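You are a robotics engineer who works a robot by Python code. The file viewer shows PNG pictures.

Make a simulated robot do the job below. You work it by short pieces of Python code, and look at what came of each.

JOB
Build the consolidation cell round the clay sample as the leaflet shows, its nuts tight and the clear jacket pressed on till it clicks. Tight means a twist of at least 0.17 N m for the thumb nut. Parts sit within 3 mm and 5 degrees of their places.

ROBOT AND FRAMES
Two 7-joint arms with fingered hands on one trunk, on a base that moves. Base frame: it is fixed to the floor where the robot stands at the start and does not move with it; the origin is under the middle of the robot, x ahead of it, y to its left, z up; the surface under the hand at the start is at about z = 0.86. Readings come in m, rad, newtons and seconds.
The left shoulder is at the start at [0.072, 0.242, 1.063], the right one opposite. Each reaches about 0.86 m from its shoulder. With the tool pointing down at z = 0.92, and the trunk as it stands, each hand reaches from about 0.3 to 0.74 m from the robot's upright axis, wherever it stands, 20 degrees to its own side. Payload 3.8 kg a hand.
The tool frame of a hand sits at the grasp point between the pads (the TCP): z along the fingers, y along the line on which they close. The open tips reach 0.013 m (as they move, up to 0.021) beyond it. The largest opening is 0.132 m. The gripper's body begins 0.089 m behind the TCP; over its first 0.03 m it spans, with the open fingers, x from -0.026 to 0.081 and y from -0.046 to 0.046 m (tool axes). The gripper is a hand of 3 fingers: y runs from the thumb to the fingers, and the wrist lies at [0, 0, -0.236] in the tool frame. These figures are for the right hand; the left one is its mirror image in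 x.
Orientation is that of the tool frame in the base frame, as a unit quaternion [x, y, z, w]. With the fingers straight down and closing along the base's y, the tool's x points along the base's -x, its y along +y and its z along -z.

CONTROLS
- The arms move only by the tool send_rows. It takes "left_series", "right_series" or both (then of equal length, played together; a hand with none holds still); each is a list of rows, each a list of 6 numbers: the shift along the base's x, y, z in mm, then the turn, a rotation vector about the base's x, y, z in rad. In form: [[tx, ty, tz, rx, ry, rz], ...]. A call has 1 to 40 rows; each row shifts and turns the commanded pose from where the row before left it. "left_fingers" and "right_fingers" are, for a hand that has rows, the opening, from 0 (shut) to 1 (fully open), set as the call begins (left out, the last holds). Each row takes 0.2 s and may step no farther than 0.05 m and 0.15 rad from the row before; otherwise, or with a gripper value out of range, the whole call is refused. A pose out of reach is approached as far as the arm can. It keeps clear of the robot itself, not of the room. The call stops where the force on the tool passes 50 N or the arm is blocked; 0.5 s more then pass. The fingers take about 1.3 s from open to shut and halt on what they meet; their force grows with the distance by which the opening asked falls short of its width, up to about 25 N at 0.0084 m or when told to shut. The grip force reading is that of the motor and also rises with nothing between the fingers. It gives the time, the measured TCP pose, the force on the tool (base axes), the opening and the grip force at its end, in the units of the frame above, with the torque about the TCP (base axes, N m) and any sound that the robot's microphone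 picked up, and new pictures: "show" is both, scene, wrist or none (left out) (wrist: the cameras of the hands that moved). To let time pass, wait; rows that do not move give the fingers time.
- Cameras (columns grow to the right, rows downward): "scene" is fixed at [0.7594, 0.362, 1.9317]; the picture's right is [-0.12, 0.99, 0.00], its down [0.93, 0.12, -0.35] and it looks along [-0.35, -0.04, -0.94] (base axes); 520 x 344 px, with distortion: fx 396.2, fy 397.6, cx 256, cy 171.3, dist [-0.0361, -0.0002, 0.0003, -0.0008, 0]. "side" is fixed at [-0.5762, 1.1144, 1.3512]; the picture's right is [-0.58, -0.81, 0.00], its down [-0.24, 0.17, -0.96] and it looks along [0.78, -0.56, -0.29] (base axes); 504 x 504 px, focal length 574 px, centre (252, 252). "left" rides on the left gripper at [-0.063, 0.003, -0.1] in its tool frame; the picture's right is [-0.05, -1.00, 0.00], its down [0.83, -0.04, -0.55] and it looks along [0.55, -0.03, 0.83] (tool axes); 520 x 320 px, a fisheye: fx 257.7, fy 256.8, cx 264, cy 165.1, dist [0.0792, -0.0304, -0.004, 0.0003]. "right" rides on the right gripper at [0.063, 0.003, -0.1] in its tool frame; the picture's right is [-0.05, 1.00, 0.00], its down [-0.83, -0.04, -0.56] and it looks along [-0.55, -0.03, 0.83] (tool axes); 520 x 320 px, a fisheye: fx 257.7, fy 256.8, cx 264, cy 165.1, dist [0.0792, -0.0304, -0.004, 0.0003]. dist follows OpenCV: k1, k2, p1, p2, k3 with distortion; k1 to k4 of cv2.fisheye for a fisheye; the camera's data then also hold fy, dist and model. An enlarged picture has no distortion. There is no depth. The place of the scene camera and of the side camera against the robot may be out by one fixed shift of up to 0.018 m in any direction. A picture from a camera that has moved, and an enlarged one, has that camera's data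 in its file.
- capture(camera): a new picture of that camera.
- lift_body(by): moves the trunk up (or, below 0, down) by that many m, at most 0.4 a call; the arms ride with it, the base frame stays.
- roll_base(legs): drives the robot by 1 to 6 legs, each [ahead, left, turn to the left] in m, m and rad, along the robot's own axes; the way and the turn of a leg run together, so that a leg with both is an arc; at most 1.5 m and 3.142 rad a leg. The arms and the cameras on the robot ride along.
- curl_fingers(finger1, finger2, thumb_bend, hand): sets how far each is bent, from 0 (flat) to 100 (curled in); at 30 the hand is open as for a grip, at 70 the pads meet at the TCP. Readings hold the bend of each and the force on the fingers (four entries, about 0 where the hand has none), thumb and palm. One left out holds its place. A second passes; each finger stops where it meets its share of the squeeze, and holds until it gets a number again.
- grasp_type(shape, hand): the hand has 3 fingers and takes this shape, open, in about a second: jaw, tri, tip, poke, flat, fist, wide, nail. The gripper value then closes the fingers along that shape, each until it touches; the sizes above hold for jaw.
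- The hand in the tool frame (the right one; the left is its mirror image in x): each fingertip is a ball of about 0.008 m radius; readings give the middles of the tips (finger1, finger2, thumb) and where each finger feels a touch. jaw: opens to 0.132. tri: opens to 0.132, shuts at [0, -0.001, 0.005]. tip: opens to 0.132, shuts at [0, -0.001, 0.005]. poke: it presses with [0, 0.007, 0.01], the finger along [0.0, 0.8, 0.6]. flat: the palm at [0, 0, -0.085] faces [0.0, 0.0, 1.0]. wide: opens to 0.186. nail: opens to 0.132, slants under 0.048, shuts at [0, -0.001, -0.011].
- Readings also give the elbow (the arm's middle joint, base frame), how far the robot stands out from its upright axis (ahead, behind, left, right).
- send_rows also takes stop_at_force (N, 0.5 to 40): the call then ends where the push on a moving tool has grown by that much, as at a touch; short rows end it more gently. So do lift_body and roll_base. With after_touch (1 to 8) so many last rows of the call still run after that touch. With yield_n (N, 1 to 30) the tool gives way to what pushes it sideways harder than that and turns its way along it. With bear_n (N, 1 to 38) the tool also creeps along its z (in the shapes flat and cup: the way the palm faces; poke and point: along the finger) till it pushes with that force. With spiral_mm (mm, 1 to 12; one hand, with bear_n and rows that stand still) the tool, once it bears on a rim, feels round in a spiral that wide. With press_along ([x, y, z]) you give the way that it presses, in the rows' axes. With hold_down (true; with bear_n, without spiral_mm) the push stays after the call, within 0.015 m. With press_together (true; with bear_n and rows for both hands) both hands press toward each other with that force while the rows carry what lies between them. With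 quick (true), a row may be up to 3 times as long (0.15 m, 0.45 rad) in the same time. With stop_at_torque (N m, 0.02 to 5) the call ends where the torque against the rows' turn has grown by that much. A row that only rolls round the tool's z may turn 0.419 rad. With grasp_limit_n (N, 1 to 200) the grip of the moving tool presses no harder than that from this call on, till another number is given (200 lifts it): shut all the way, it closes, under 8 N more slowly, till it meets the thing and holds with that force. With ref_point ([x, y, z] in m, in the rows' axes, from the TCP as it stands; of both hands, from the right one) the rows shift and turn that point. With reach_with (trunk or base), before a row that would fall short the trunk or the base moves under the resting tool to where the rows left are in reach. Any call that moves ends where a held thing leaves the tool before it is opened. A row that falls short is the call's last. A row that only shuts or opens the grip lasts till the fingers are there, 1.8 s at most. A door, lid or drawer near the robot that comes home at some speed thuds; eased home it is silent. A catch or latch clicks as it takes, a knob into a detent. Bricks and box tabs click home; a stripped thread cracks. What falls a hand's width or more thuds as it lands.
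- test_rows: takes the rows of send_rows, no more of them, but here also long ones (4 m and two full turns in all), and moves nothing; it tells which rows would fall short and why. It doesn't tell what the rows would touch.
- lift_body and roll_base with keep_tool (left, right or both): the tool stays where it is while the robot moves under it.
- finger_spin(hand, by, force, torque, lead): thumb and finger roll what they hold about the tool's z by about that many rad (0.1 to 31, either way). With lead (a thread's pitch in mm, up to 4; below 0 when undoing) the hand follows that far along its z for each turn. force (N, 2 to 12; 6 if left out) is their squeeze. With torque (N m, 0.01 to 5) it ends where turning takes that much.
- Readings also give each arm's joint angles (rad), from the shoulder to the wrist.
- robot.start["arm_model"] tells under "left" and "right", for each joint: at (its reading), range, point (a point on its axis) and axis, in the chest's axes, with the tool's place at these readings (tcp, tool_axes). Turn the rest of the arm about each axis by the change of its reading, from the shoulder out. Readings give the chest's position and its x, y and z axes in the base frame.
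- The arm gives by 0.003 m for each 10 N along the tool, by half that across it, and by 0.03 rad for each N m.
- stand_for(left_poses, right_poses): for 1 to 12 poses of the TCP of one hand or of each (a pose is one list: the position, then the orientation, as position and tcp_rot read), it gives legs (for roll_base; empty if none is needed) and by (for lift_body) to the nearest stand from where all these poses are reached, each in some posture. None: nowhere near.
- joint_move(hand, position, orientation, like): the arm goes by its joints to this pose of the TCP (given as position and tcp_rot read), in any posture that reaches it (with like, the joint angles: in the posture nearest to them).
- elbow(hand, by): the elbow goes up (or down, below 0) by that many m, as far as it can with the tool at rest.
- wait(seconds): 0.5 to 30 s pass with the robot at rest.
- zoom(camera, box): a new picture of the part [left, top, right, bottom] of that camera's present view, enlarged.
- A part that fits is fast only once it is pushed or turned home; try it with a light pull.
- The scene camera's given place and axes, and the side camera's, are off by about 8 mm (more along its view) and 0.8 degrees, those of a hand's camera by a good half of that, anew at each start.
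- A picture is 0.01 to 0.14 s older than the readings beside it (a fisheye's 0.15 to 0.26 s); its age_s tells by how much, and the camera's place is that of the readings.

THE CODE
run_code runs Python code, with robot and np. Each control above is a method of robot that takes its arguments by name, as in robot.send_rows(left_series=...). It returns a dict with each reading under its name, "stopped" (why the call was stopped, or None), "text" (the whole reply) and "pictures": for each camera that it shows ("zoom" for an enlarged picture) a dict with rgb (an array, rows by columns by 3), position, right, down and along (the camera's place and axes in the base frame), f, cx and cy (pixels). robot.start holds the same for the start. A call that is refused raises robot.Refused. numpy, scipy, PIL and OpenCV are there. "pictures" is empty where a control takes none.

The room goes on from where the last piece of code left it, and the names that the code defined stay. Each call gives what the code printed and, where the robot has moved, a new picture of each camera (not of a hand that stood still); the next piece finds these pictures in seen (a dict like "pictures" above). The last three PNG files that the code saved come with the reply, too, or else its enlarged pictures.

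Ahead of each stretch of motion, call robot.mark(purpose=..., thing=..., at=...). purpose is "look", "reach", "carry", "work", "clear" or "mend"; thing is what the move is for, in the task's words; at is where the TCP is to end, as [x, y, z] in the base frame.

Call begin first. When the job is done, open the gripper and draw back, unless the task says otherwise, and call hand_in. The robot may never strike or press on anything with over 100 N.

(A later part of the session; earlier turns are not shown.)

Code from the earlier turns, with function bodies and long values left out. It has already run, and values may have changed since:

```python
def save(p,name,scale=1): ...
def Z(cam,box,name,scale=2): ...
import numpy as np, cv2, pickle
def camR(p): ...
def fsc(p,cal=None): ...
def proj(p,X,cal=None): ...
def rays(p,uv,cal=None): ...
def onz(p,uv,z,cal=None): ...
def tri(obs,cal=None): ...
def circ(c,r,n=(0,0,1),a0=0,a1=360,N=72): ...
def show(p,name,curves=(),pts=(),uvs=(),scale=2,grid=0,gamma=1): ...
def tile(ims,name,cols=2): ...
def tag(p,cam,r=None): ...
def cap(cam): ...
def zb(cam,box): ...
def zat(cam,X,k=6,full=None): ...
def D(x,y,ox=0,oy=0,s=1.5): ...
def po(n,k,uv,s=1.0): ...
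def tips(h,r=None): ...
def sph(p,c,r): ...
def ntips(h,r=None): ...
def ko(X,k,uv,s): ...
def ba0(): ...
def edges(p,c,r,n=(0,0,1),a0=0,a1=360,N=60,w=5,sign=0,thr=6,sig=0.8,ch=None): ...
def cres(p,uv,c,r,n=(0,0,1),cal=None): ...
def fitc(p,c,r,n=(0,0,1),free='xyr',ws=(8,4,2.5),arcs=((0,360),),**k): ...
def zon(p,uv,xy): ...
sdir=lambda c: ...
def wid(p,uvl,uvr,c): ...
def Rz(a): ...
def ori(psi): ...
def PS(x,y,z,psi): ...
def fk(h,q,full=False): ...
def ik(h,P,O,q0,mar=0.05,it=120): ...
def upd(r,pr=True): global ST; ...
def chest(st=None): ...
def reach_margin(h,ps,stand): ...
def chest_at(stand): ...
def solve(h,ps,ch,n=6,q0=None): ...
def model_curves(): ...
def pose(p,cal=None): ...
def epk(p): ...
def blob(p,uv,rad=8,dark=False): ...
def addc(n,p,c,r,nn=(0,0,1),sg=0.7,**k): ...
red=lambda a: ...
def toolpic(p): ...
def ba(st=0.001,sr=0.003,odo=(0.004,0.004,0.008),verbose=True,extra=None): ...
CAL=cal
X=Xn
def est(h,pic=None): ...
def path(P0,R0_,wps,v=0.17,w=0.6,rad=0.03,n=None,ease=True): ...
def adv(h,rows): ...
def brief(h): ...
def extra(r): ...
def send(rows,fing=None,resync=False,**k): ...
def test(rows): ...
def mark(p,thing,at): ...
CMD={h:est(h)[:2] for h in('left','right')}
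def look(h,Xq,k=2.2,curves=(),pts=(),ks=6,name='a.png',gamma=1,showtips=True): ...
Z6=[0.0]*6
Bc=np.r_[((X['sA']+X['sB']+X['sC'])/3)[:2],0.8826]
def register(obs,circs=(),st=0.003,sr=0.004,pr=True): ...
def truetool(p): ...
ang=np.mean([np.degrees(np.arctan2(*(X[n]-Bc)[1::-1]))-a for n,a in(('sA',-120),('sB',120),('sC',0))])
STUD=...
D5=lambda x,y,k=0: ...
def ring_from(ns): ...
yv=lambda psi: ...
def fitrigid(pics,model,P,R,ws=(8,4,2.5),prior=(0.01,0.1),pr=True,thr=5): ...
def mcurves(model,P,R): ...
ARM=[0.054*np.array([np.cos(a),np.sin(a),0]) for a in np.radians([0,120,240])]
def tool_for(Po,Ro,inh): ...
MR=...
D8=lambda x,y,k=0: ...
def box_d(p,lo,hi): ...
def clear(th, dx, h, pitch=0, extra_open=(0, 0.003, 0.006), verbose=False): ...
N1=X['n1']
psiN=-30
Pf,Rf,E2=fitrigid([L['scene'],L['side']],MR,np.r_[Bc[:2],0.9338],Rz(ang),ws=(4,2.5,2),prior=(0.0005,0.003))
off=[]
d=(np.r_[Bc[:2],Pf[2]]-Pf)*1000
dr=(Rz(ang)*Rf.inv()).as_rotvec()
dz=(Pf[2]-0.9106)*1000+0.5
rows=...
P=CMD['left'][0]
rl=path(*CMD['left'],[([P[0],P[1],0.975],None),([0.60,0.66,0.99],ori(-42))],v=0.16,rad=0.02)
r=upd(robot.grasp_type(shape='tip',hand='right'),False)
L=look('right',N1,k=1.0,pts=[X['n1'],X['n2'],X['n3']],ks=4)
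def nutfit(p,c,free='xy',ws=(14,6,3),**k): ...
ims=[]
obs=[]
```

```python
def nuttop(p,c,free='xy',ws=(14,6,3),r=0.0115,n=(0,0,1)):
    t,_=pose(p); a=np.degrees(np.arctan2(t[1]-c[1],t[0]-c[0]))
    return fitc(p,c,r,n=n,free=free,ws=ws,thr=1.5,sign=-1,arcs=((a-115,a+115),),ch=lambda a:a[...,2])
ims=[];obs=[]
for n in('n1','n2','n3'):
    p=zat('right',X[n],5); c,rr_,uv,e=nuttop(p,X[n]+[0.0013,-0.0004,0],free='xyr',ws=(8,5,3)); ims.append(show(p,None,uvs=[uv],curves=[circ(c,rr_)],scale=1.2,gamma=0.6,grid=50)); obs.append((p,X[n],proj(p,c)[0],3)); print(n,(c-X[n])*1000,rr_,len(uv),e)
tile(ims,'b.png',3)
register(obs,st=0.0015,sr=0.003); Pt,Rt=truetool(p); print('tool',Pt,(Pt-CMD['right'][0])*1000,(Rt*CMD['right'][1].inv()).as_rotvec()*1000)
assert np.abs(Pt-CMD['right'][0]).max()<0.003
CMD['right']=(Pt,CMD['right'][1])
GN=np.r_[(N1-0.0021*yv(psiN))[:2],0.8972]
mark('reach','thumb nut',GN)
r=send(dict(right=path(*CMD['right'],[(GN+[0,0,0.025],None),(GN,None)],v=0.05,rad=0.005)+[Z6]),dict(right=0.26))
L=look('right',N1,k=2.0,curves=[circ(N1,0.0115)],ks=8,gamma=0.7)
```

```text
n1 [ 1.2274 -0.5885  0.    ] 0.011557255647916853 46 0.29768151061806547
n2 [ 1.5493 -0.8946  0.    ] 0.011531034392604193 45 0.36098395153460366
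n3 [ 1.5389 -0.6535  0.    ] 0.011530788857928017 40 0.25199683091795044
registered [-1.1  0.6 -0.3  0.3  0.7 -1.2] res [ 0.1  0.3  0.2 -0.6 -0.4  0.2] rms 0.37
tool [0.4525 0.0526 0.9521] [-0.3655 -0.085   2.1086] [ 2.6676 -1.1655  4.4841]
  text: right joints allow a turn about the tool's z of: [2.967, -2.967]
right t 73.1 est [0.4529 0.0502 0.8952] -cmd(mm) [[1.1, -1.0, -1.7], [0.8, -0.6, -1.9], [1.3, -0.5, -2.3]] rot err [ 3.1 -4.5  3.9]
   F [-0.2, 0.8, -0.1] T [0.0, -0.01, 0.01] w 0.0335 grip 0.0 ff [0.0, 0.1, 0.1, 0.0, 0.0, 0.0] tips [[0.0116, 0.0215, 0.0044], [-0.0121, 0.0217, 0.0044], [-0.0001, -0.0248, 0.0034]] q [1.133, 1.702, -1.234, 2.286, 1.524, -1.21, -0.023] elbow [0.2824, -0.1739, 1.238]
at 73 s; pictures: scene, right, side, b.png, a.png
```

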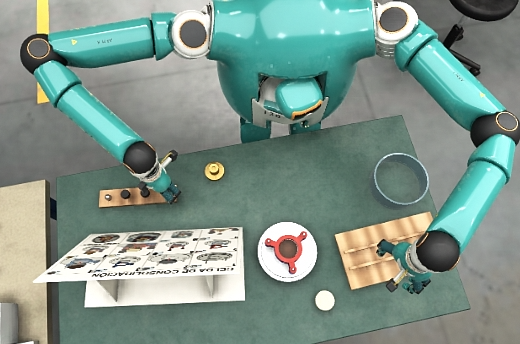

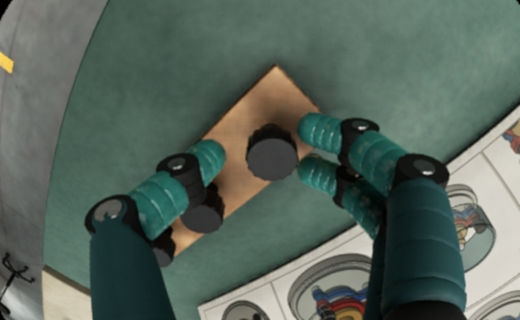

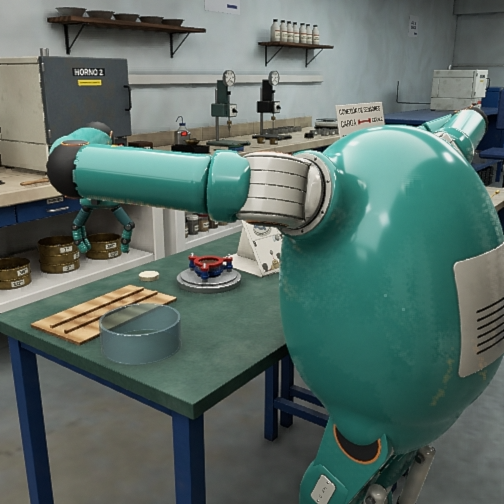

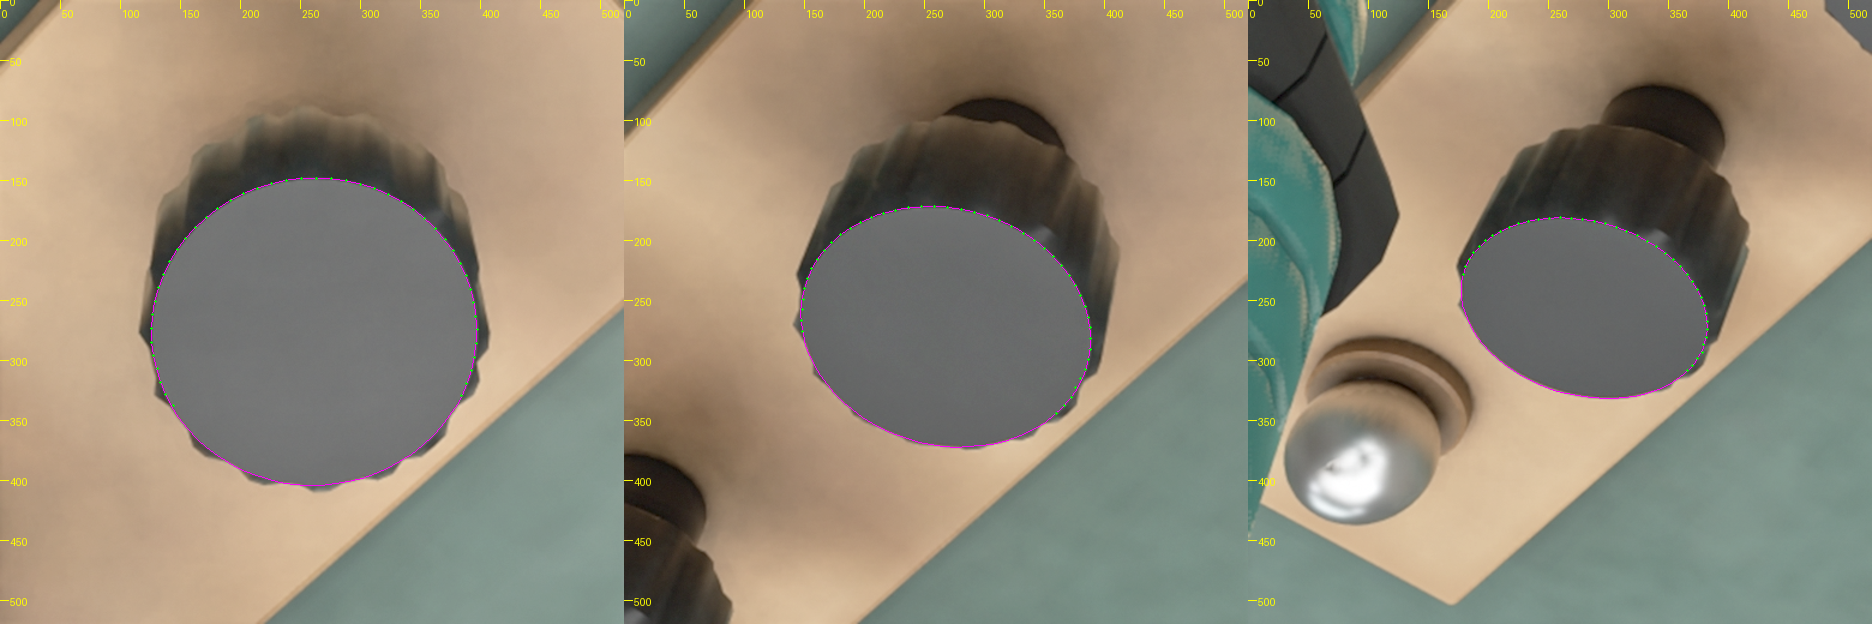

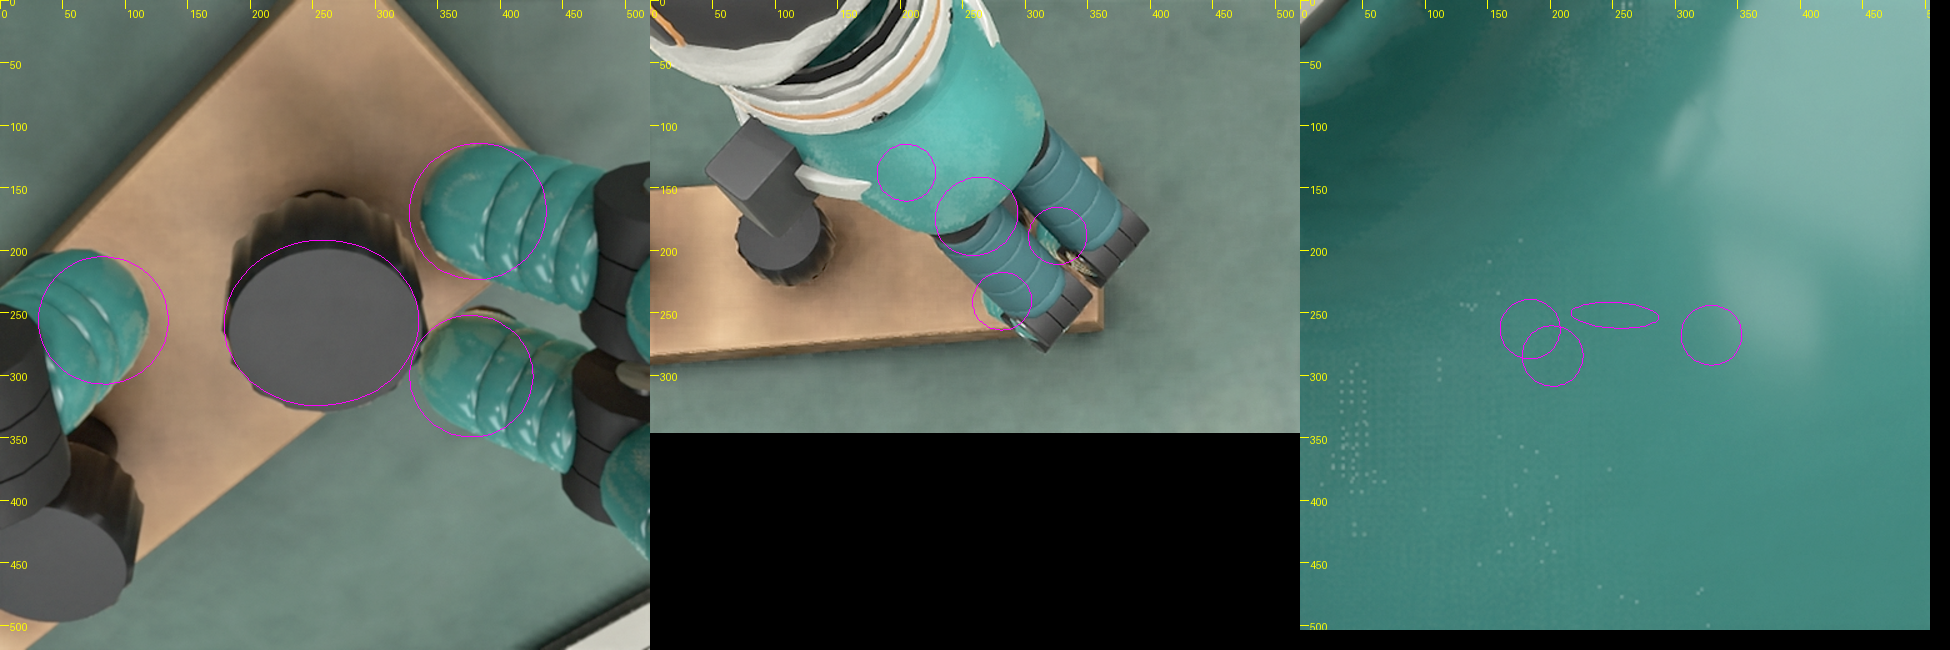

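```python
def nut_in_tool(guess,k=4,pr=True):
    full=cap('right'); Pt,Rt=truetool(full); g=Pt+Rt.apply(guess)
    p=zat('right',g,k,full); n=-Rt.apply([0,0,1])
    c,_,uv,e=nuttop(p,g,free='xyz',ws=(16,8,4,3),r=0.01155,n=n); v=Rt.inv().apply(c-Pt)
    if pr: print('nut top in tool (mm)',(v*1000).round(2),len(uv),round(e,2))
    return v,p,c,uv
v,p,c,uv=nut_in_tool([-0.0005,0.002,-0.003])
d=CMD['right'][1].apply([v[0],v[1]-0.0007,0])*1000; print(d)
assert np.abs(d).max()<3
mark('reach','thumb nut',CMD['right'][0]+d/1000)
r=send(dict(right=[[float(d[0]),float(d[1]),0,0,0,0],Z6,Z6]),dict(right=0.0),grasp_limit_n=7)
v,p,c,uv=nut_in_tool([0,0.0007,v[2]])
show(p,'a.png',uvs=[uv],scale=1.3,gamma=0.7)
```

```text
nut top in tool (mm) [-0.45  2.27 -2.75] 45 0.3
[1.1762 1.1365 0.    ]
  text: left_mean force: [-0.02, -0.34, 0.21] | right_mean force: [0.46, 0.31, 0.6] | right_touch: [[0.008, 0.0101, 0.0049], [-0.0085, 0.0106, 0.0048], [0.0003, -0.0127, 0.0043]] | right joints allow a turn about the tool's z of: [2.967, -2.967]
right t 74.2 est [0.4538 0.0509 0.8957] -cmd(mm) [[0.3, -1.5, -2.1], [0.8, -0.3, -2.0], [1.1, -1.5, -0.3]] rot err [ 1.6 -4.   2.5]
   F [0.3, -0.5, 0.1] T [0.01, -0.03, -0.02] w 0.017 grip 7.2 ff [2.6, 2.3, 0.1, 0.0, 5.0, 0.1] tips [[0.0117, 0.0147, 0.0061], [-0.0125, 0.0149, 0.0053], [-0.0006, -0.0184, 0.004]] q [1.134, 1.696, -1.232, 2.283, 1.524, -1.213, -0.021] elbow [0.2863, -0.1716, 1.2337]
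nut top in tool (mm) [ 0.06  0.31 -2.53] 44 0.26
at 74 s; pictures: scene, right, side, a.png
```

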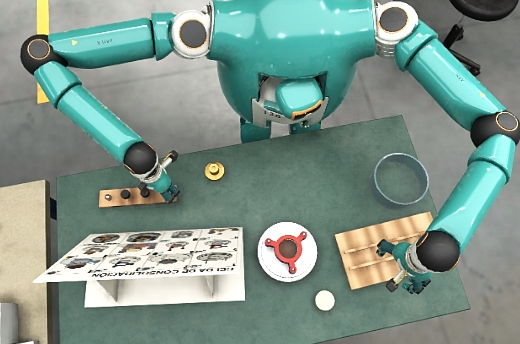

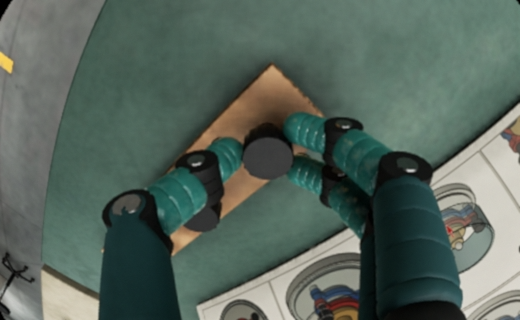

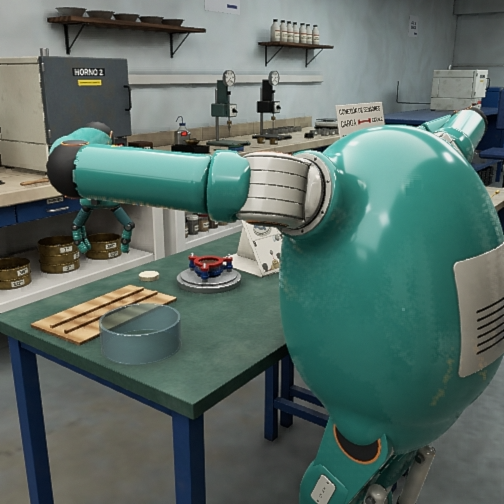

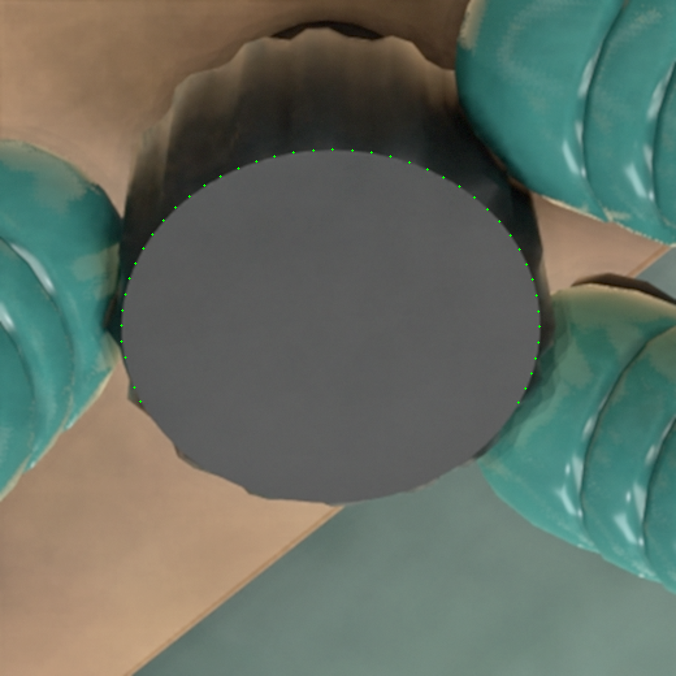

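```python
def carry_nut(n,v,ztop=0.99):
    P=CMD['right'][0]; off=CMD['right'][1].apply([v[0],v[1],0])
    G=np.r_[STUD[n],0.9276+0.004+0.028+v[2]]-off
    rows=[[0,0,3,0,0,0],[0,0,8,0,0,0]]; P1=P+[0,0,0.011]
    via=[0.505,0.355,ztop] if n!='sA' else [0.495,0.31,ztop]
    wps=[([P[0],P[1],0.945],None),([0.465,0.17,ztop],None),(via,None),([G[0],G[1],ztop],None),(G,None)]
    rows+=path(P1,CMD['right'][1],wps,v=0.17,rad=0.02)+[Z6,Z6]
    t=test(dict(right=rows)); assert 'every row' in t['text']
    mark('carry','thumb nut',G)
    return send(dict(right=rows),grasp_limit_n=10)
CMD['right']=(CMD['right'][0]+[0,0,-0.001],CMD['right'][1])
r=carry_nut('sC',v)
v,p,c,uv=nut_in_tool(v)
L=look('right',np.r_[STUD['sC'],0.935],k=2.2,ks=14,gamma=0.7,showtips=False,pts=[np.r_[STUD['sC'],0.9276]])
```

```text
test: every row is in reach
right fingertips at the last pose, as now bent (base frame): [[0.622, 0.443, 0.95], [0.643, 0.431, 0.951], [0.615, 0.407, 0.952]]
  text: left_mean force: [0.19, 0.37, 0.03] | right_mean force: [0.09, -0.02, -0.53] | right_touch: [[0.0079, 0.0101, 0.0049], [-0.008, 0.0103, 0.0045], [0.0003, -0.0126, 0.0035]] | right joints allow a turn about the tool's z of: [2.793, -2.967]
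right t 78.8 est [0.6251 0.4227 0.9548] -cmd(mm) [[0.5, -2.5, -2.7], [1.4, -1.9, -2.5], [1.9, -2.2, -1.8]] rot err [-1.1 -1.4 -3.8]
   F [1.3, -0.1, 0.5] T [0.0, 0.03, 0.0] w 0.0165 grip 9.3 ff [4.8, 4.8, 0.1, 0.1, 8.6, 0.1] tips [[0.0117, 0.0152, 0.0048], [-0.0125, 0.0149, 0.0053], [0.0002, -0.0181, 0.0047]] q [1.689, 0.443, -1.278, 1.103, 1.574, -1.564, 0.101] elbow [0.475, 0.1643, 1.1928]
nut top in tool (mm) [-0.08  1.06 -3.15] 45 0.64
at 79 s; pictures: scene, right, side, a.png
```

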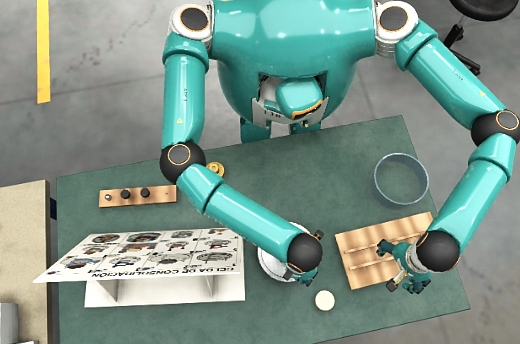

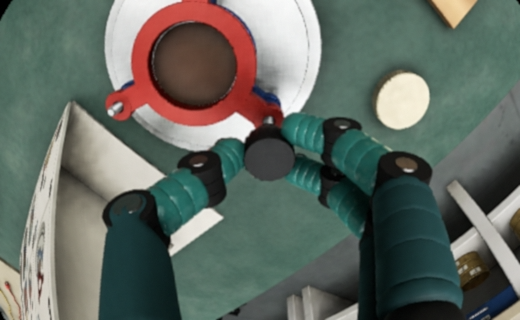

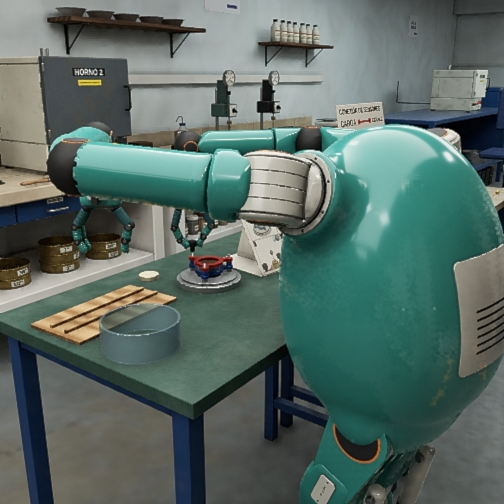

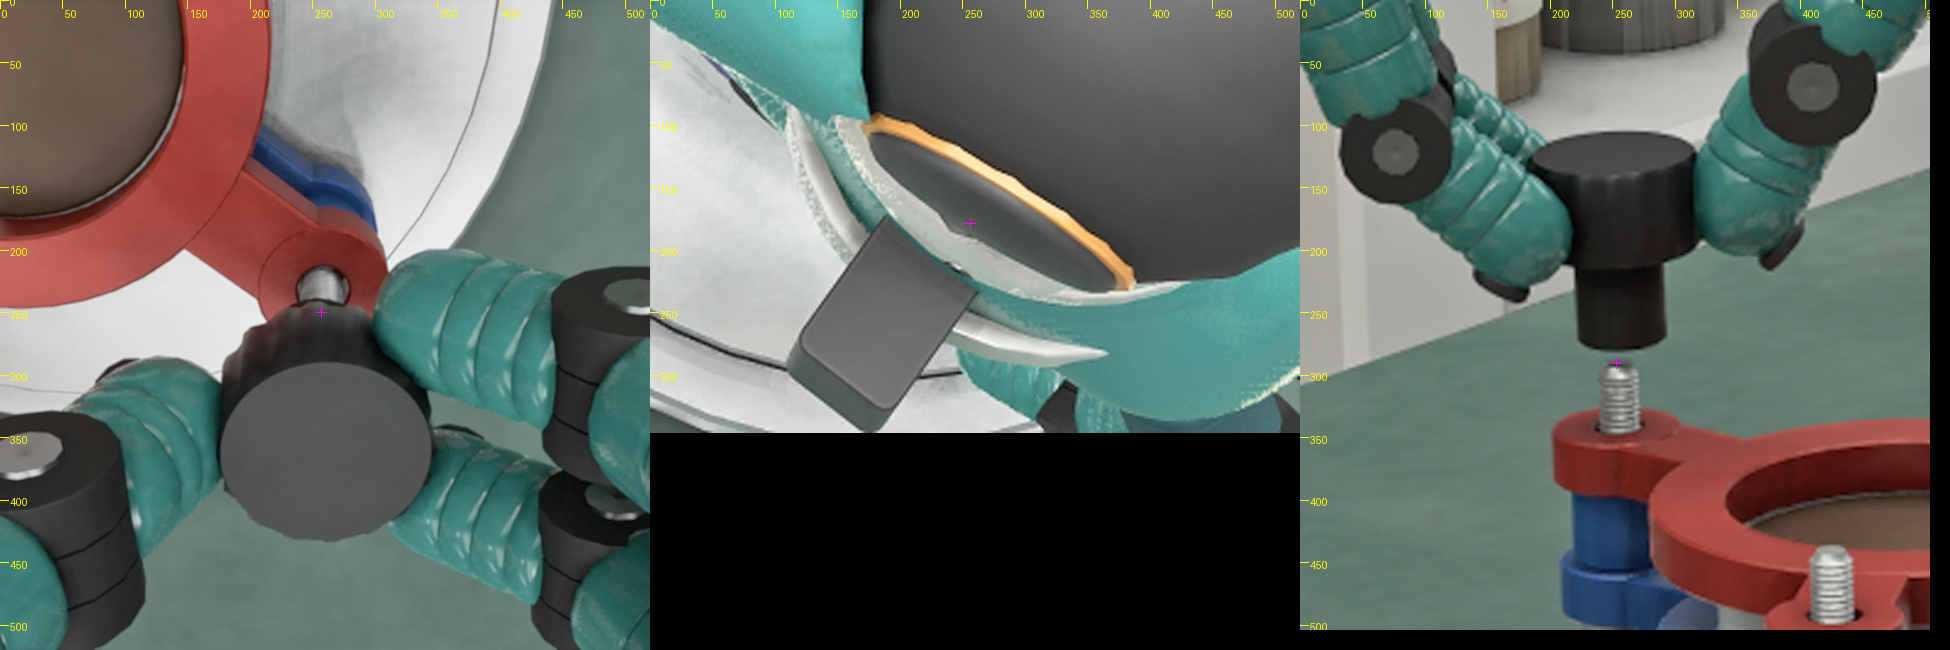

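```python
def reg_base(h='right',use=('sA','sB','sC'),name='b.png',arcs=None):
    full=cap(h); obs=[]; ims=[]
    for n in use:
        Y=np.r_[STUD[n],0.9276]; p=zat(h,Y,6,full)
        c,_,uv,e=fitc(p,Y,0.0019,free='xy',ws=(40,14,5,3),sign=-1,thr=3,sig=1.2); print(n,((c-Y)*1000).round(2),len(uv),round(e,2))
        ims.append(show(p,None,uvs=[uv],pts=[c],scale=0.9,grid=50))
        if len(uv)>25: obs.append((p,Y,proj(p,c)[0],2))
    H=zat(h,np.r_[Bc[:2],0.90],1.0,full)
    if obs: register(obs,st=0.002,pr=False)
    for w in(5,2.5):
        ue=edges(H,Bc-[0,0,0.0085],0.0795,N=120,w=w,sign=-1,thr=25)
        register(obs,[(H,ue,Bc-[0,0,0.0085],0.0795,(0,0,1),1.0)],st=0.002,pr=w<3)
    ims.append(show(H,None,uvs=[ue],curves=[circ(Bc,0.0692),circ(np.r_[Bc[:2],0.9186],0.0356)],scale=0.9)); tile(ims,name,len(ims))
    Pt,Rt=truetool(full); print('tool',Pt,((Pt-CMD[h][0])*1000).round(2),((Rt*CMD[h][1].inv()).as_rotvec()*1000).round(1)); return Pt,Rt
Pt,Rt=reg_base(use=('sA','sB'))
```

```text
sA [ 1.32 -1.09  0.  ] 47 0.8
numpy/_core/fromnumeric.py:3860: RuntimeWarning: Mean of empty slice.
  return _methods._mean(a, axis=axis, dtype=dtype,
numpy/_core/_methods.py:144: RuntimeWarning: invalid value encountered in scalar divide
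  ret = ret.dtype.type(ret / rcount)
sB [0. 0. 0.] 0 nan
registered [-1.8 -1.5 -0.6 11.9 -6.2 -2.9] res [-2.3  0.7] rms 0.62
tool [0.6245 0.4223 0.9546] [ 0.64 -2.62 -2.44] [10.2 -7.  -5.9]
at 79 s; pictures: b.png
```

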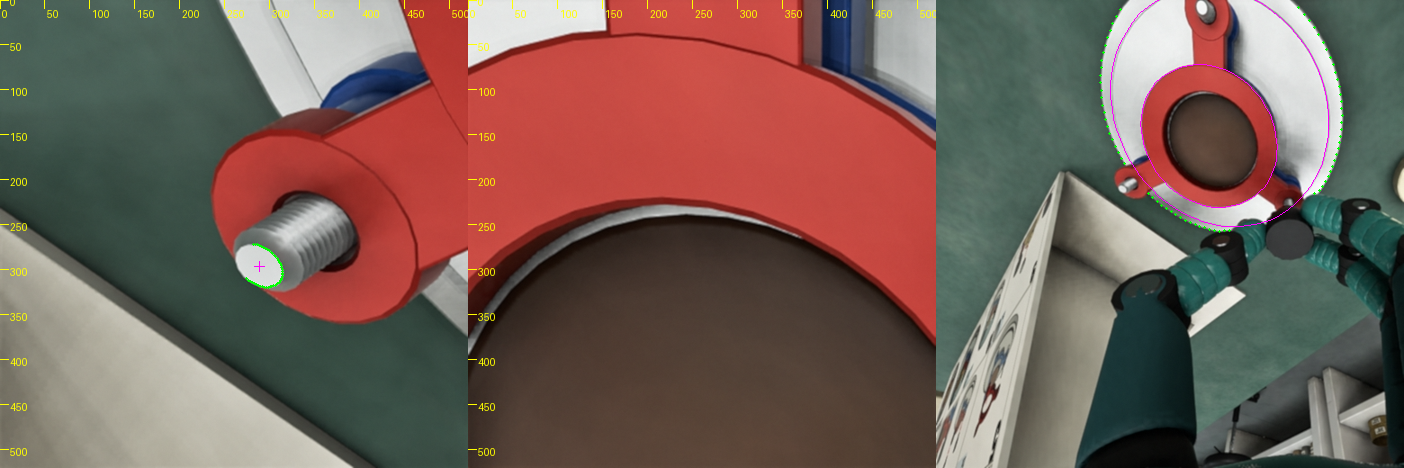

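```python
def tipfit(p,Y,ws):
    return fitc(p,Y,0.0019,free='xy',ws=ws,sign=-1,thr=3,sig=1.0)
def reg_cell(h='right',use=('sA','sB','sC'),name='b.png',red=True):
    full=cap(h); CAL.pop(epk(full),None)
    H=zat(h,np.r_[Bc[:2],0.915],1.0,full); H2=zat(h,np.r_[Bc[:2],0.9186],1.9,full)
    Pr_=np.r_[Bc[:2],0.9106]; Rr_=Rz(ang); obs=[]; ims=[]
    for it,w in enumerate((7,4,2.5,2)):
        cs=[]
        if red:
            for p in(H,H2):
                for c,r,k in MR[:5]:
                    uv=edges(p,Pr_+Rr_.apply(c),r,N=60 if r>0.02 else 24,w=w*(1 if p is H else 1.6),thr=8)
                    if len(uv)>4: cs.append((p,uv,Pr_+Rr_.apply(c),r,(0,0,1),3.0 if p is H else 5.0))
        ue=edges(H,Bc-[0,0,0.0085],0.0795,N=120,w=w,sign=-1,thr=25); cs.append((H,ue,Bc-[0,0,0.0085],0.0793,(0,0,1),3.0))
        if it==2:
            for n in use:
                Y=np.r_[STUD[n],0.9276]; p=zat(h,Y,5,full); u=proj(p,Y)[0]
                if not(15<u[0]<505 and 15<u[1]<505): p=H
                try:
                    c,_,uv,e=tipfit(p,Y,(12,5,3) if p is not H else (3,2)); print(n,((c-Y)*1000).round(2),len(uv),round(e,2))
                    if len(uv)>25: obs.append((p,Y,proj(p,c)[0],2 if p is not H else 0.5))
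                except Exception as ex: print(n,'no')
        register(obs,cs,st=0.002,sr=0.003,pr=it==3)
    Pt,Rt=truetool(full); print('tool',Pt,((Pt-CMD[h][0])*1000).round(2),((Rt*CMD[h][1].inv()).as_rotvec()*1000).round(1)); return Pt,Rt
def nut_world(n,v):
    full=cap('right'); Pt,Rt=truetool(full); g=Pt+Rt.apply(v)
    ph=zat('right',g-[0,0,0.012],3,full); ps=zat('side',g-[0,0,0.018],20)
    c,_,uv,e=nuttop(ph,g,free='xyz',ws=(6,4,3),r=0.01155)
    print('top by hand cam',((c-np.r_[STUD[n],0.9276])*1000).round(2),round(e,2))
    cur=[circ(c,0.01155),circ(c-[0,0,0.0137],0.0122),circ(c-[0,0,0.028],0.0064),circ(np.r_[STUD[n],0.9186],0.003),circ(np.r_[STUD[n],0.9276],0.0019),circ(np.r_[STUD[n],0.9186],0.0093)]
    tile([show(ph,None,curves=cur,scale=1.7,gamma=0.6,grid=50),show(ps,None,curves=cur,scale=1.7,gamma=0.6,grid=50)],'a.png'); return c,ph,ps
Pt,Rt=reg_cell(use=('sA','sB')); c,ph,ps=nut_world('sC',v)
```

```text
sA [ 0.29 -0.23  0.  ] 62 0.84
sB [ 0.2  -0.36  0.  ] 72 0.29
registered [-1.6  0.2 -0.3  2.6 -5.6 -3.2] res [-0.2 -0.6  0.1 -1.2] rms 0.32
tool [0.6246 0.423  0.9552] [ 0.78 -1.89 -1.86] [ 0.9 -6.4 -6.1]
top by hand cam [ 1.23 -1.32 30.72] 0.36
at 79 s; pictures: a.png
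```

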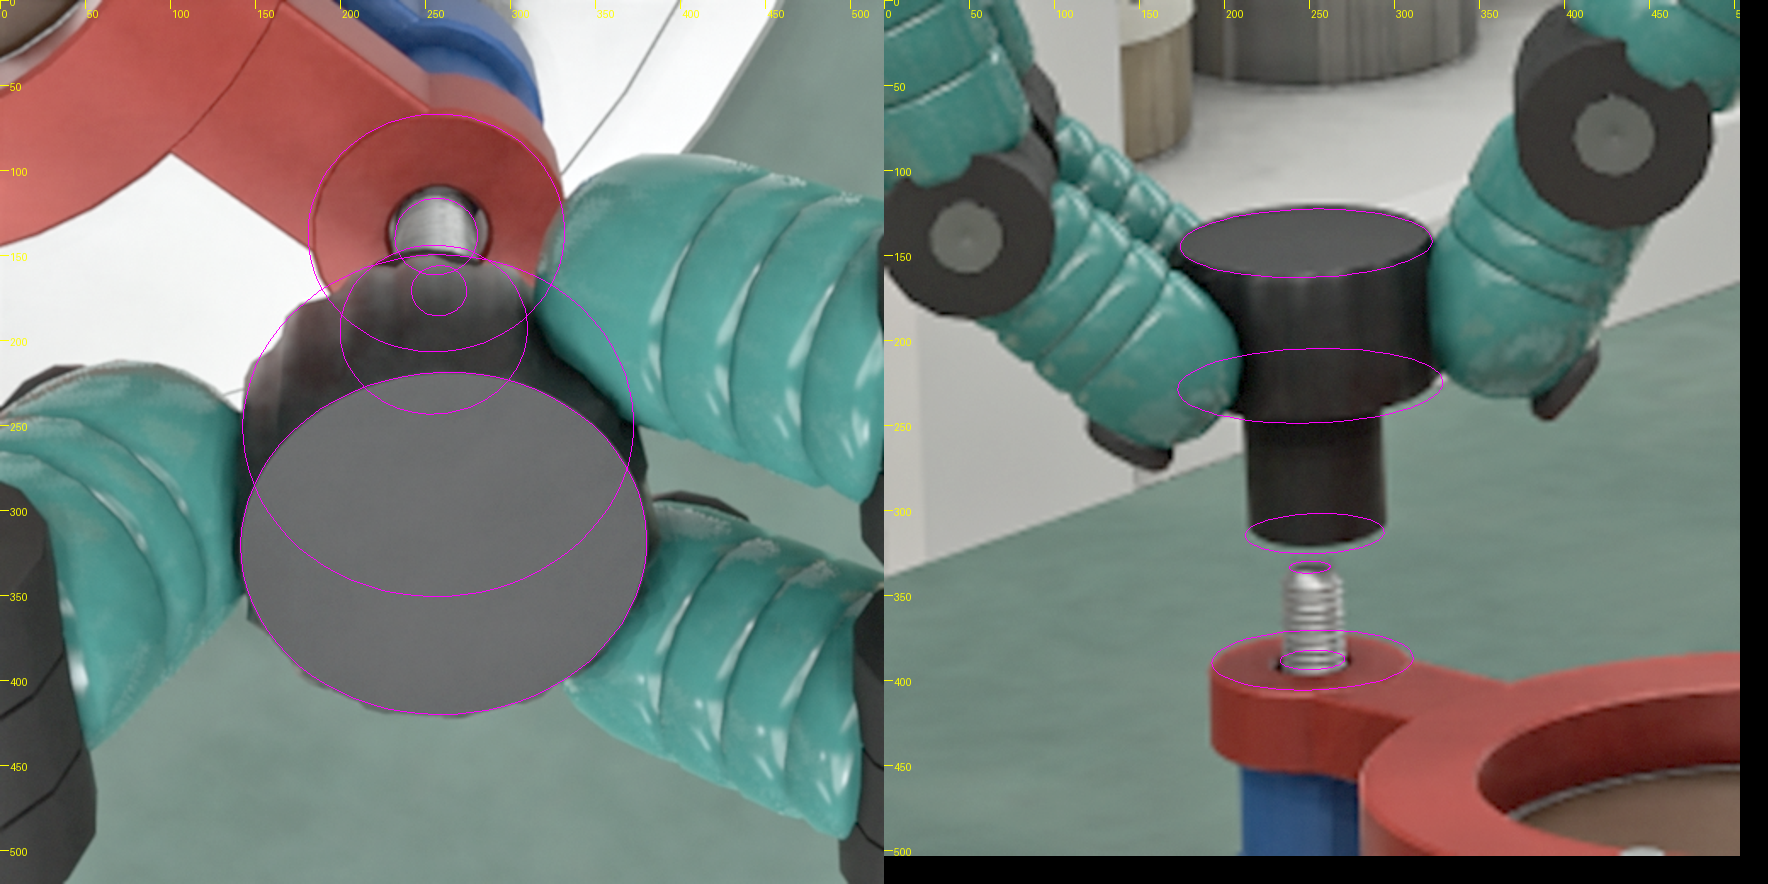

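```python
CMD['right']=(Pt,CMD['right'][1])
rows=[[-1.1,1.2,-0.8,0,0,0],[0,0,-1.2,0,0,0]]+[[0,0,-1.5,0,0,0]]*5
mark('carry','thumb nut',Pt+[-0.0011,0.0012,-0.005])
r=send(dict(right=rows),stop_at_force=2.5)
r=upd(robot.wait(seconds=0.5),False); extra(r)
Pt,Rt=reg_cell(use=('sA','sB')); c,ph,ps=nut_world('sC',v)
```

```text
text: right_touch: [[0.008, 0.0091, 0.0051], [-0.008, 0.0101, 0.0052], [-0.0001, -0.0122, 0.0045]] | right joints allow a turn about the tool's z of: [2.793, -2.967]
right t 80.6 est [0.6239 0.4242 0.9469] -cmd(mm) [[-0.5, -0.8, 1.9], [0.1, 0.5, 0.6], [1.6, 0.4, 1.0]] rot err [ 0.3 -1.8 -4. ]
   F [-0.3, -2.6, -0.2] T [0.0, -0.01, 0.01] w 0.0164 grip 9.9 ff [4.6, 4.8, 0.0, 0.0, 10.4, 0.0] tips [[0.012, 0.0143, 0.0045], [-0.0122, 0.0137, 0.0047], [-0.0003, -0.0195, 0.0033]] q [1.679, 0.435, -1.281, 1.101, 1.566, -1.553, 0.105] elbow [0.4728, 0.1647, 1.1888]
  text: left_mean force: [-0.05, -0.29, 0.1] | right_mean force: [-0.25, -3.09, 0.62] | right_touch: [[0.0074, 0.0093, 0.0052], [-0.0075, 0.0109, 0.0052], [0.0001, -0.0123, 0.0044]]
sA [ 0.19 -0.24  0.  ] 58 0.76
sB [ 0.18 -0.33  0.  ] 72 0.33
registered [-1.7 -0.1  0.   1.4 -6.1 -3.5] res [-0.1 -0.5  0.2 -1.4] rms 0.33
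tool [0.624  0.4244 0.9471] [0.46 0.25 1.36] [ 2.6 -8.  -7. ]
top by hand cam [ 0.35 -0.56 22.55] 0.16
at 81 s; pictures: scene, right, side, a.png
```

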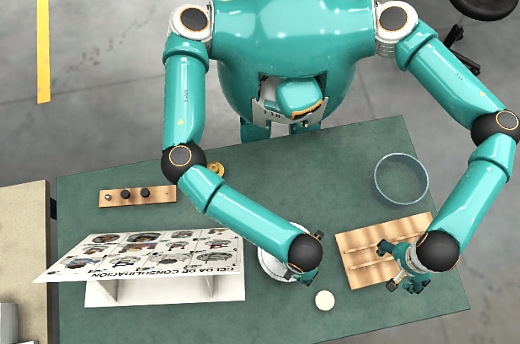

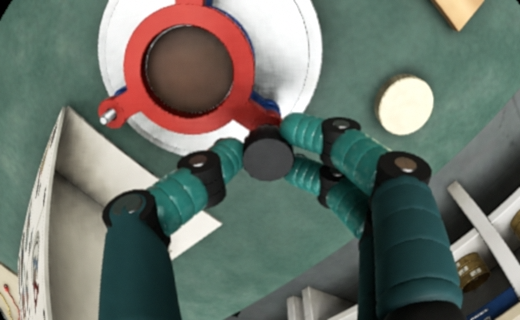

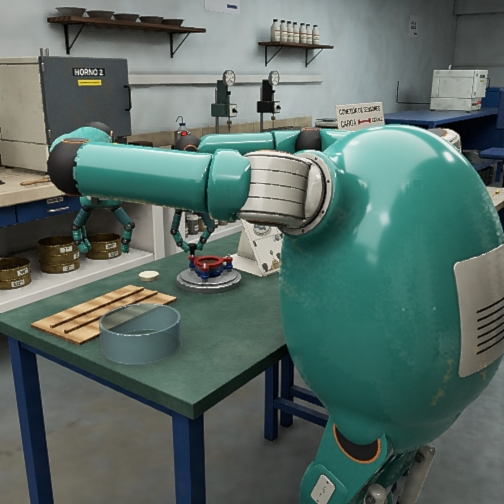

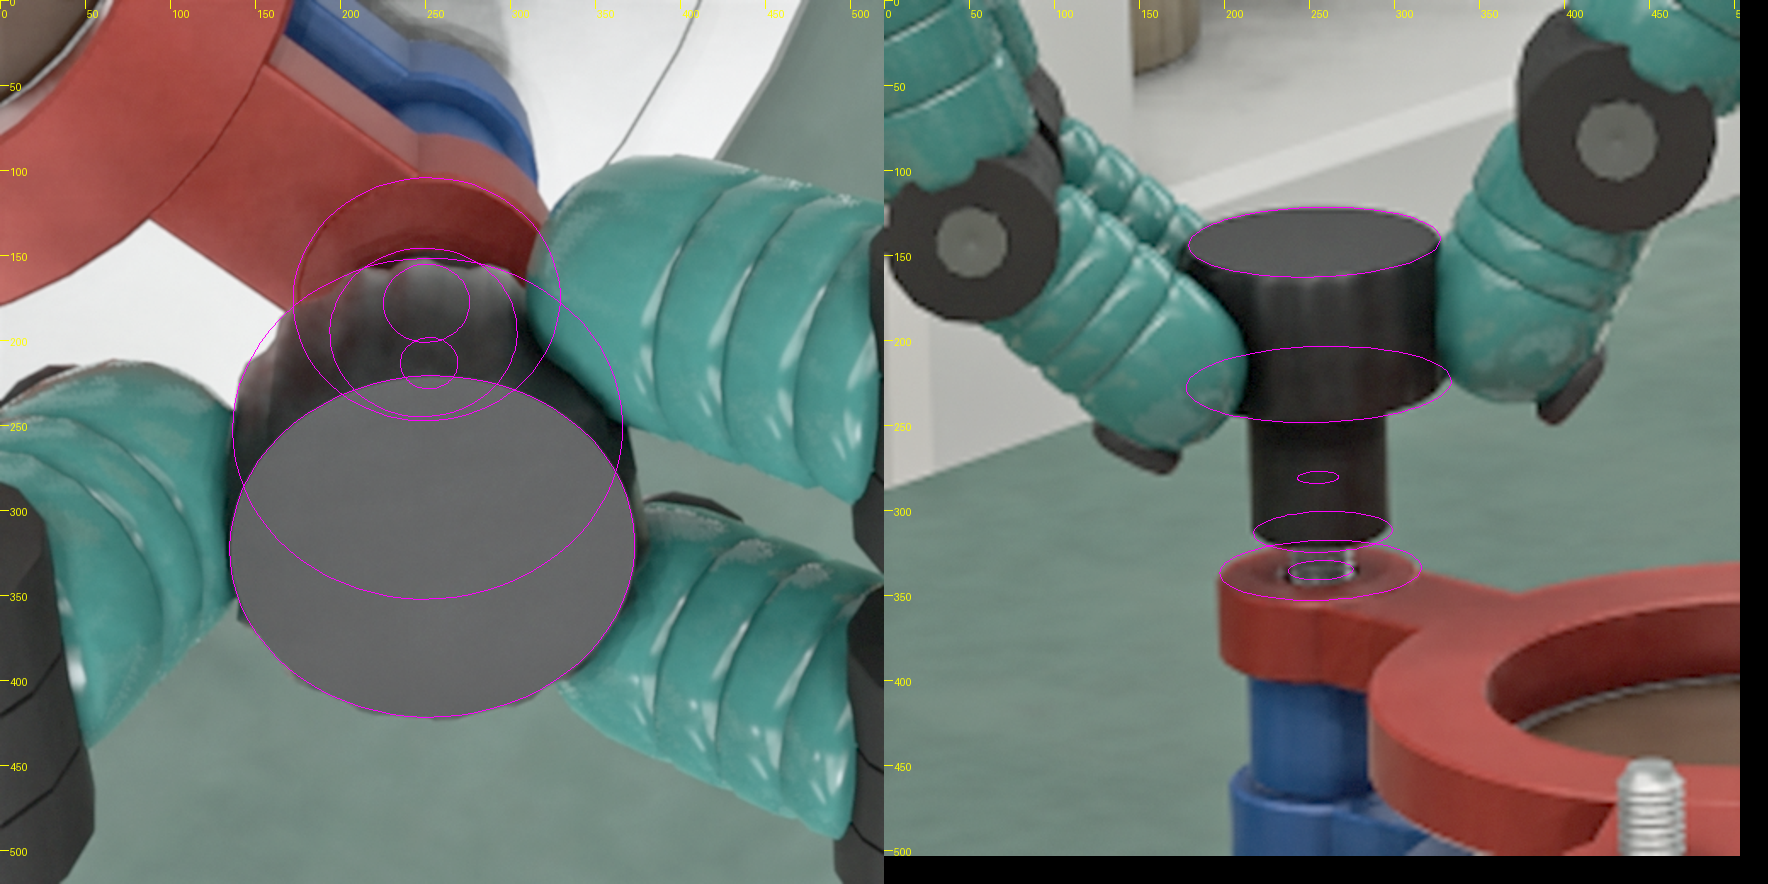

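```python
mark('work','thumb nut',np.r_[STUD['sC'],0.943])
r=send(dict(right=[[0,-0.8,-0.3,0,0,0]]))
r=upd(robot.finger_spin(hand='right',by=6.3,lead=1.0,torque=0.22),False); extra(r); brief('right')
def nut_side(n,name='a.png'):
    Y=np.r_[STUD[n],0.9186]; ps=zat('side',Y+[0,0,0.014],20); ph=zat('right',Y+[0,0,0.018],2.5)
    cur=[circ(Y+[0,0,0.0275],0.01155),circ(Y,0.0064),circ(Y,0.0093)]
    tile([show(ph,None,scale=1.5,gamma=0.6,grid=50),show(ps,None,curves=cur,scale=1.5,gamma=0.6,grid=50)],name); return ph,ps
ph,ps=nut_side('sC')
```

```text
text: right_touch: [[0.0086, 0.0088, 0.0051], [-0.0076, 0.0104, 0.0047], [0.0005, -0.0124, 0.0039]] | right joints allow a turn about the tool's z of: [2.793, -2.967]
right t 81.4 est [0.624  0.4241 0.9469] -cmd(mm) [[-0.5, 0.0, 2.2], [0.4, 1.1, 1.0], [1.7, 1.1, 1.3]] rot err [ 1.9 -1.3 -2.6]
   F [0.4, -0.8, 0.6] T [0.02, 0.04, 0.01] w 0.0164 grip 10.3 ff [5.0, 5.1, 0.0, 0.1, 9.8, 0.1] tips [[0.012, 0.0143, 0.0045], [-0.0122, 0.0137, 0.0047], [0.0002, -0.0184, 0.0039]] q [1.679, 0.436, -1.281, 1.103, 1.564, -1.553, 0.105] elbow [0.4749, 0.1691, 1.1872]
  text: left_mean force: [0.0, 0.02, -0.04] | right_mean force: [0.03, -0.03, -0.18] | fingers rolled: 6.301 | strokes: 4
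right t 108.7 est [0.6238 0.4239 0.9452] -cmd(mm) [[-0.3, 0.5, 0.7], [0.4, 0.6, -1.1], [0.9, 0.3, -0.1]] rot err [  2.4  -1.3 -23.9]
   F [0.2, 0.3, 1.0] T [-0.03, 0.02, -0.02] w 0.0256 grip 0.1 ff [0.0, 0.0, 0.0, 0.0, 0.1, 0.1] tips [[0.012, 0.0217, 0.0049], [-0.0119, 0.0204, 0.0055], [0.0002, -0.0217, 0.0039]] q [1.513, 0.351, -0.944, 1.096, 1.251, -1.751, 0.089] elbow [0.4684, 0.1718, 1.1358]
at 109 s; pictures: scene, right, side, a.png
```

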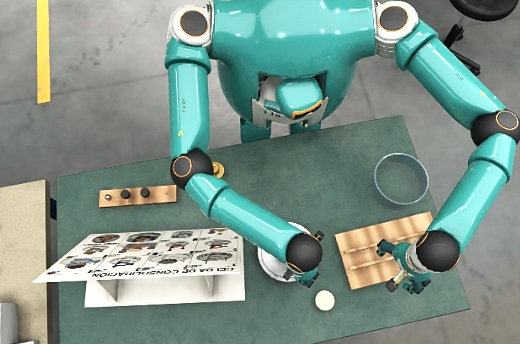

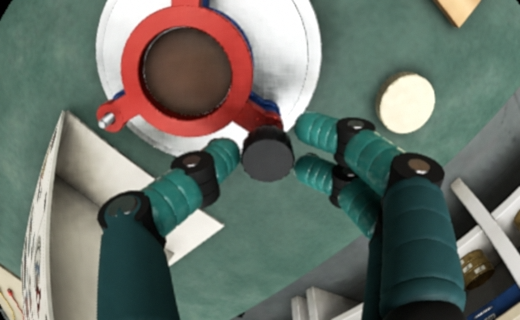

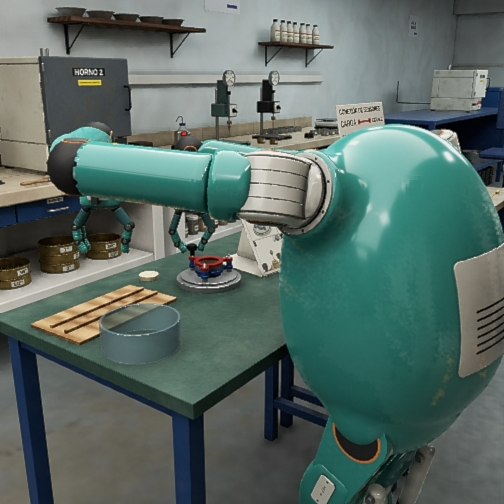

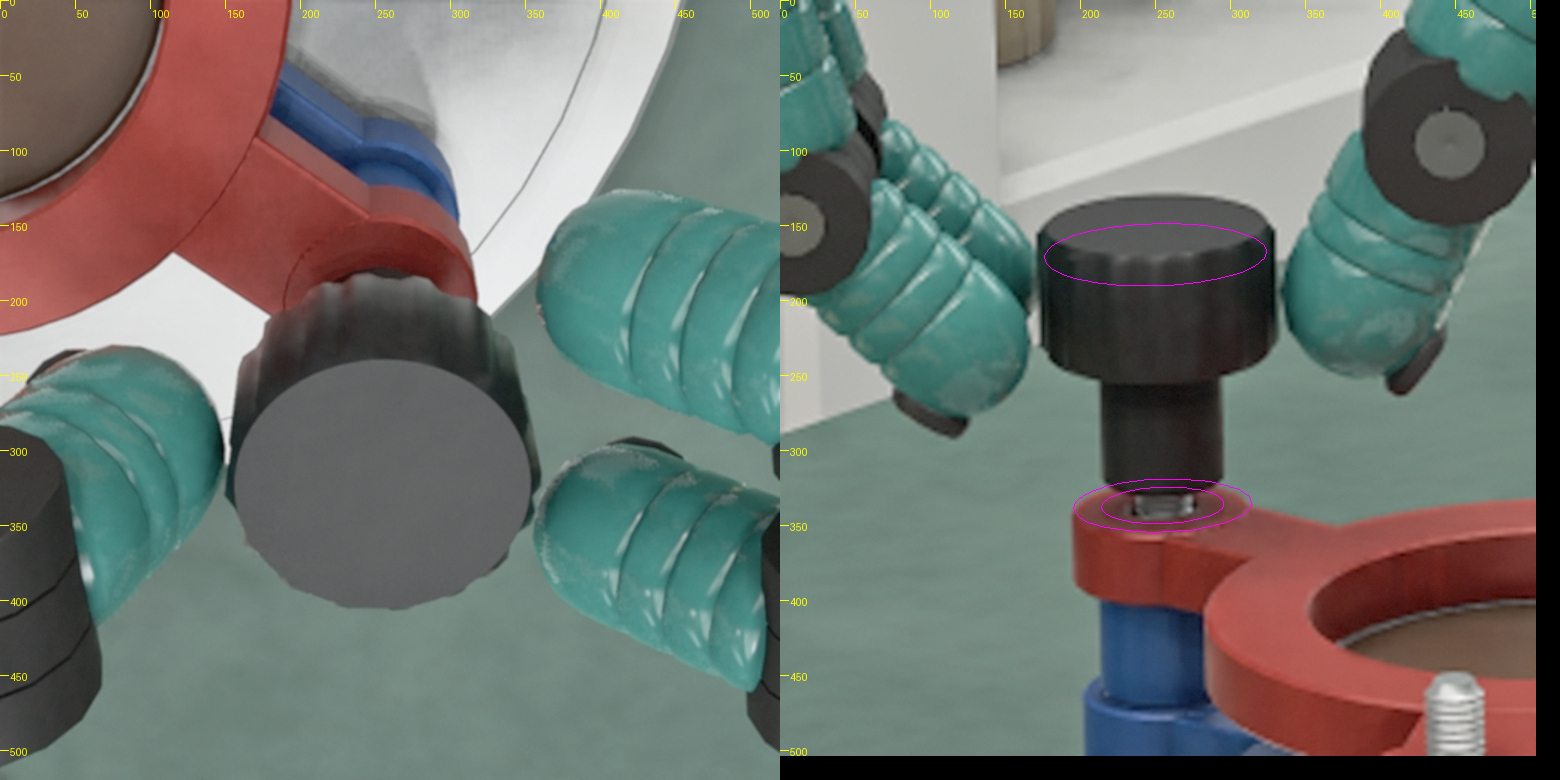

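```python
mark('work','thumb nut',np.r_[STUD['sC'],0.942])
r=upd(robot.finger_spin(hand='right',by=26,lead=1.0,torque=0.22),False); print(r['text']); brief('right')
ph,ps=nut_side('sC')
```

```text
time_s: 173.3
left_position: [0.6006, 0.6582, 0.9898]
left_tcp_rot: [0.358, 0.934, 0.0, -0.002]
left_ft_force: [0.3, 0.0, 0.2]
left_mean force: [0.01, 0.0, 0.18]
left_torque: [-0.02, -0.01, 0.02]
left_gripper_width: 0.0739
left_grip_force: 0.1
left_shape: jaw
left_bend: [47.0, 48.0, 48.0]
left_finger forces: [0.0, 0.0, 0.1, 0.0, 0.1, 0.0]
left_fingertips: [[-0.012, 0.0449, 0.0042], [0.0124, 0.0451, 0.0048], [-0.0003, -0.0459, 0.0045]]
left_joint angles: [1.569, 0.976, -1.21, 1.356, -1.515, 1.614, -1.73]
left_elbow: [0.3342, 0.7963, 1.2163]
right_position: [0.6266, 0.4255, 0.9394]
right_tcp_rot: [0.963, -0.27, 0.001, -0.003]
right_ft_force: [0.5, -0.1, 0.8]
right_mean force: [-1.03, -0.02, 0.09]
right_torque: [-0.02, -0.03, -0.02]
right_gripper_width: 0.0235
right_grip_force: 0.1
right_shape: tip
right_bend: [64.0, 62.0, 63.0]
right_finger forces: [0.0, 0.1, 0.0, 0.0, 0.0, 0.0]
right_fingertips: [[0.0122, 0.0187, 0.005], [-0.0121, 0.0199, 0.0054], [-0.0002, -0.02, 0.0042]]
right_joint angles: [1.325, 0.098, -0.403, 1.07, 0.637, -2.007, 3.014]
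right_elbow: [0.4373, 0.2173, 1.0697]
trunk travel left (down, up): [-0.475, 0.007]
robot x, y, heading: [0.0894, 0.3511, 0.148]
stands out: [0.618, 0.28, 0.473, 0.312]
chest position: [0.0772, 0.3488, 1.1774]
chest axes: [[0.9779, 0.1407, -0.1544], [-0.1424, 0.9898, 0.0], [0.1528, 0.022, 0.988]]
fingers rolled: 11.397
strokes: 9
right t 173.3 est [0.6271 0.4261 0.9394] -cmd(mm) [[3.1, 2.1, -6.0], [3.2, 2.8, -6.8], [4.5, 3.2, -5.2]] rot err [  -6.3  -10.3 3117.5]
   F [0.5, -0.1, 0.8] T [-0.02, -0.03, -0.02] w 0.0235 grip 0.1 ff [0.0, 0.1, 0.0, 0.0, 0.0, 0.0] tips [[0.0122, 0.0187, 0.005], [-0.0121, 0.0199, 0.0054], [-0.0002, -0.02, 0.0042]] q [1.325, 0.098, -0.403, 1.07, 0.637, -2.007, 3.014] elbow [0.4373, 0.2173, 1.0697]
at 173 s; pictures: scene, right, side, a.png
```

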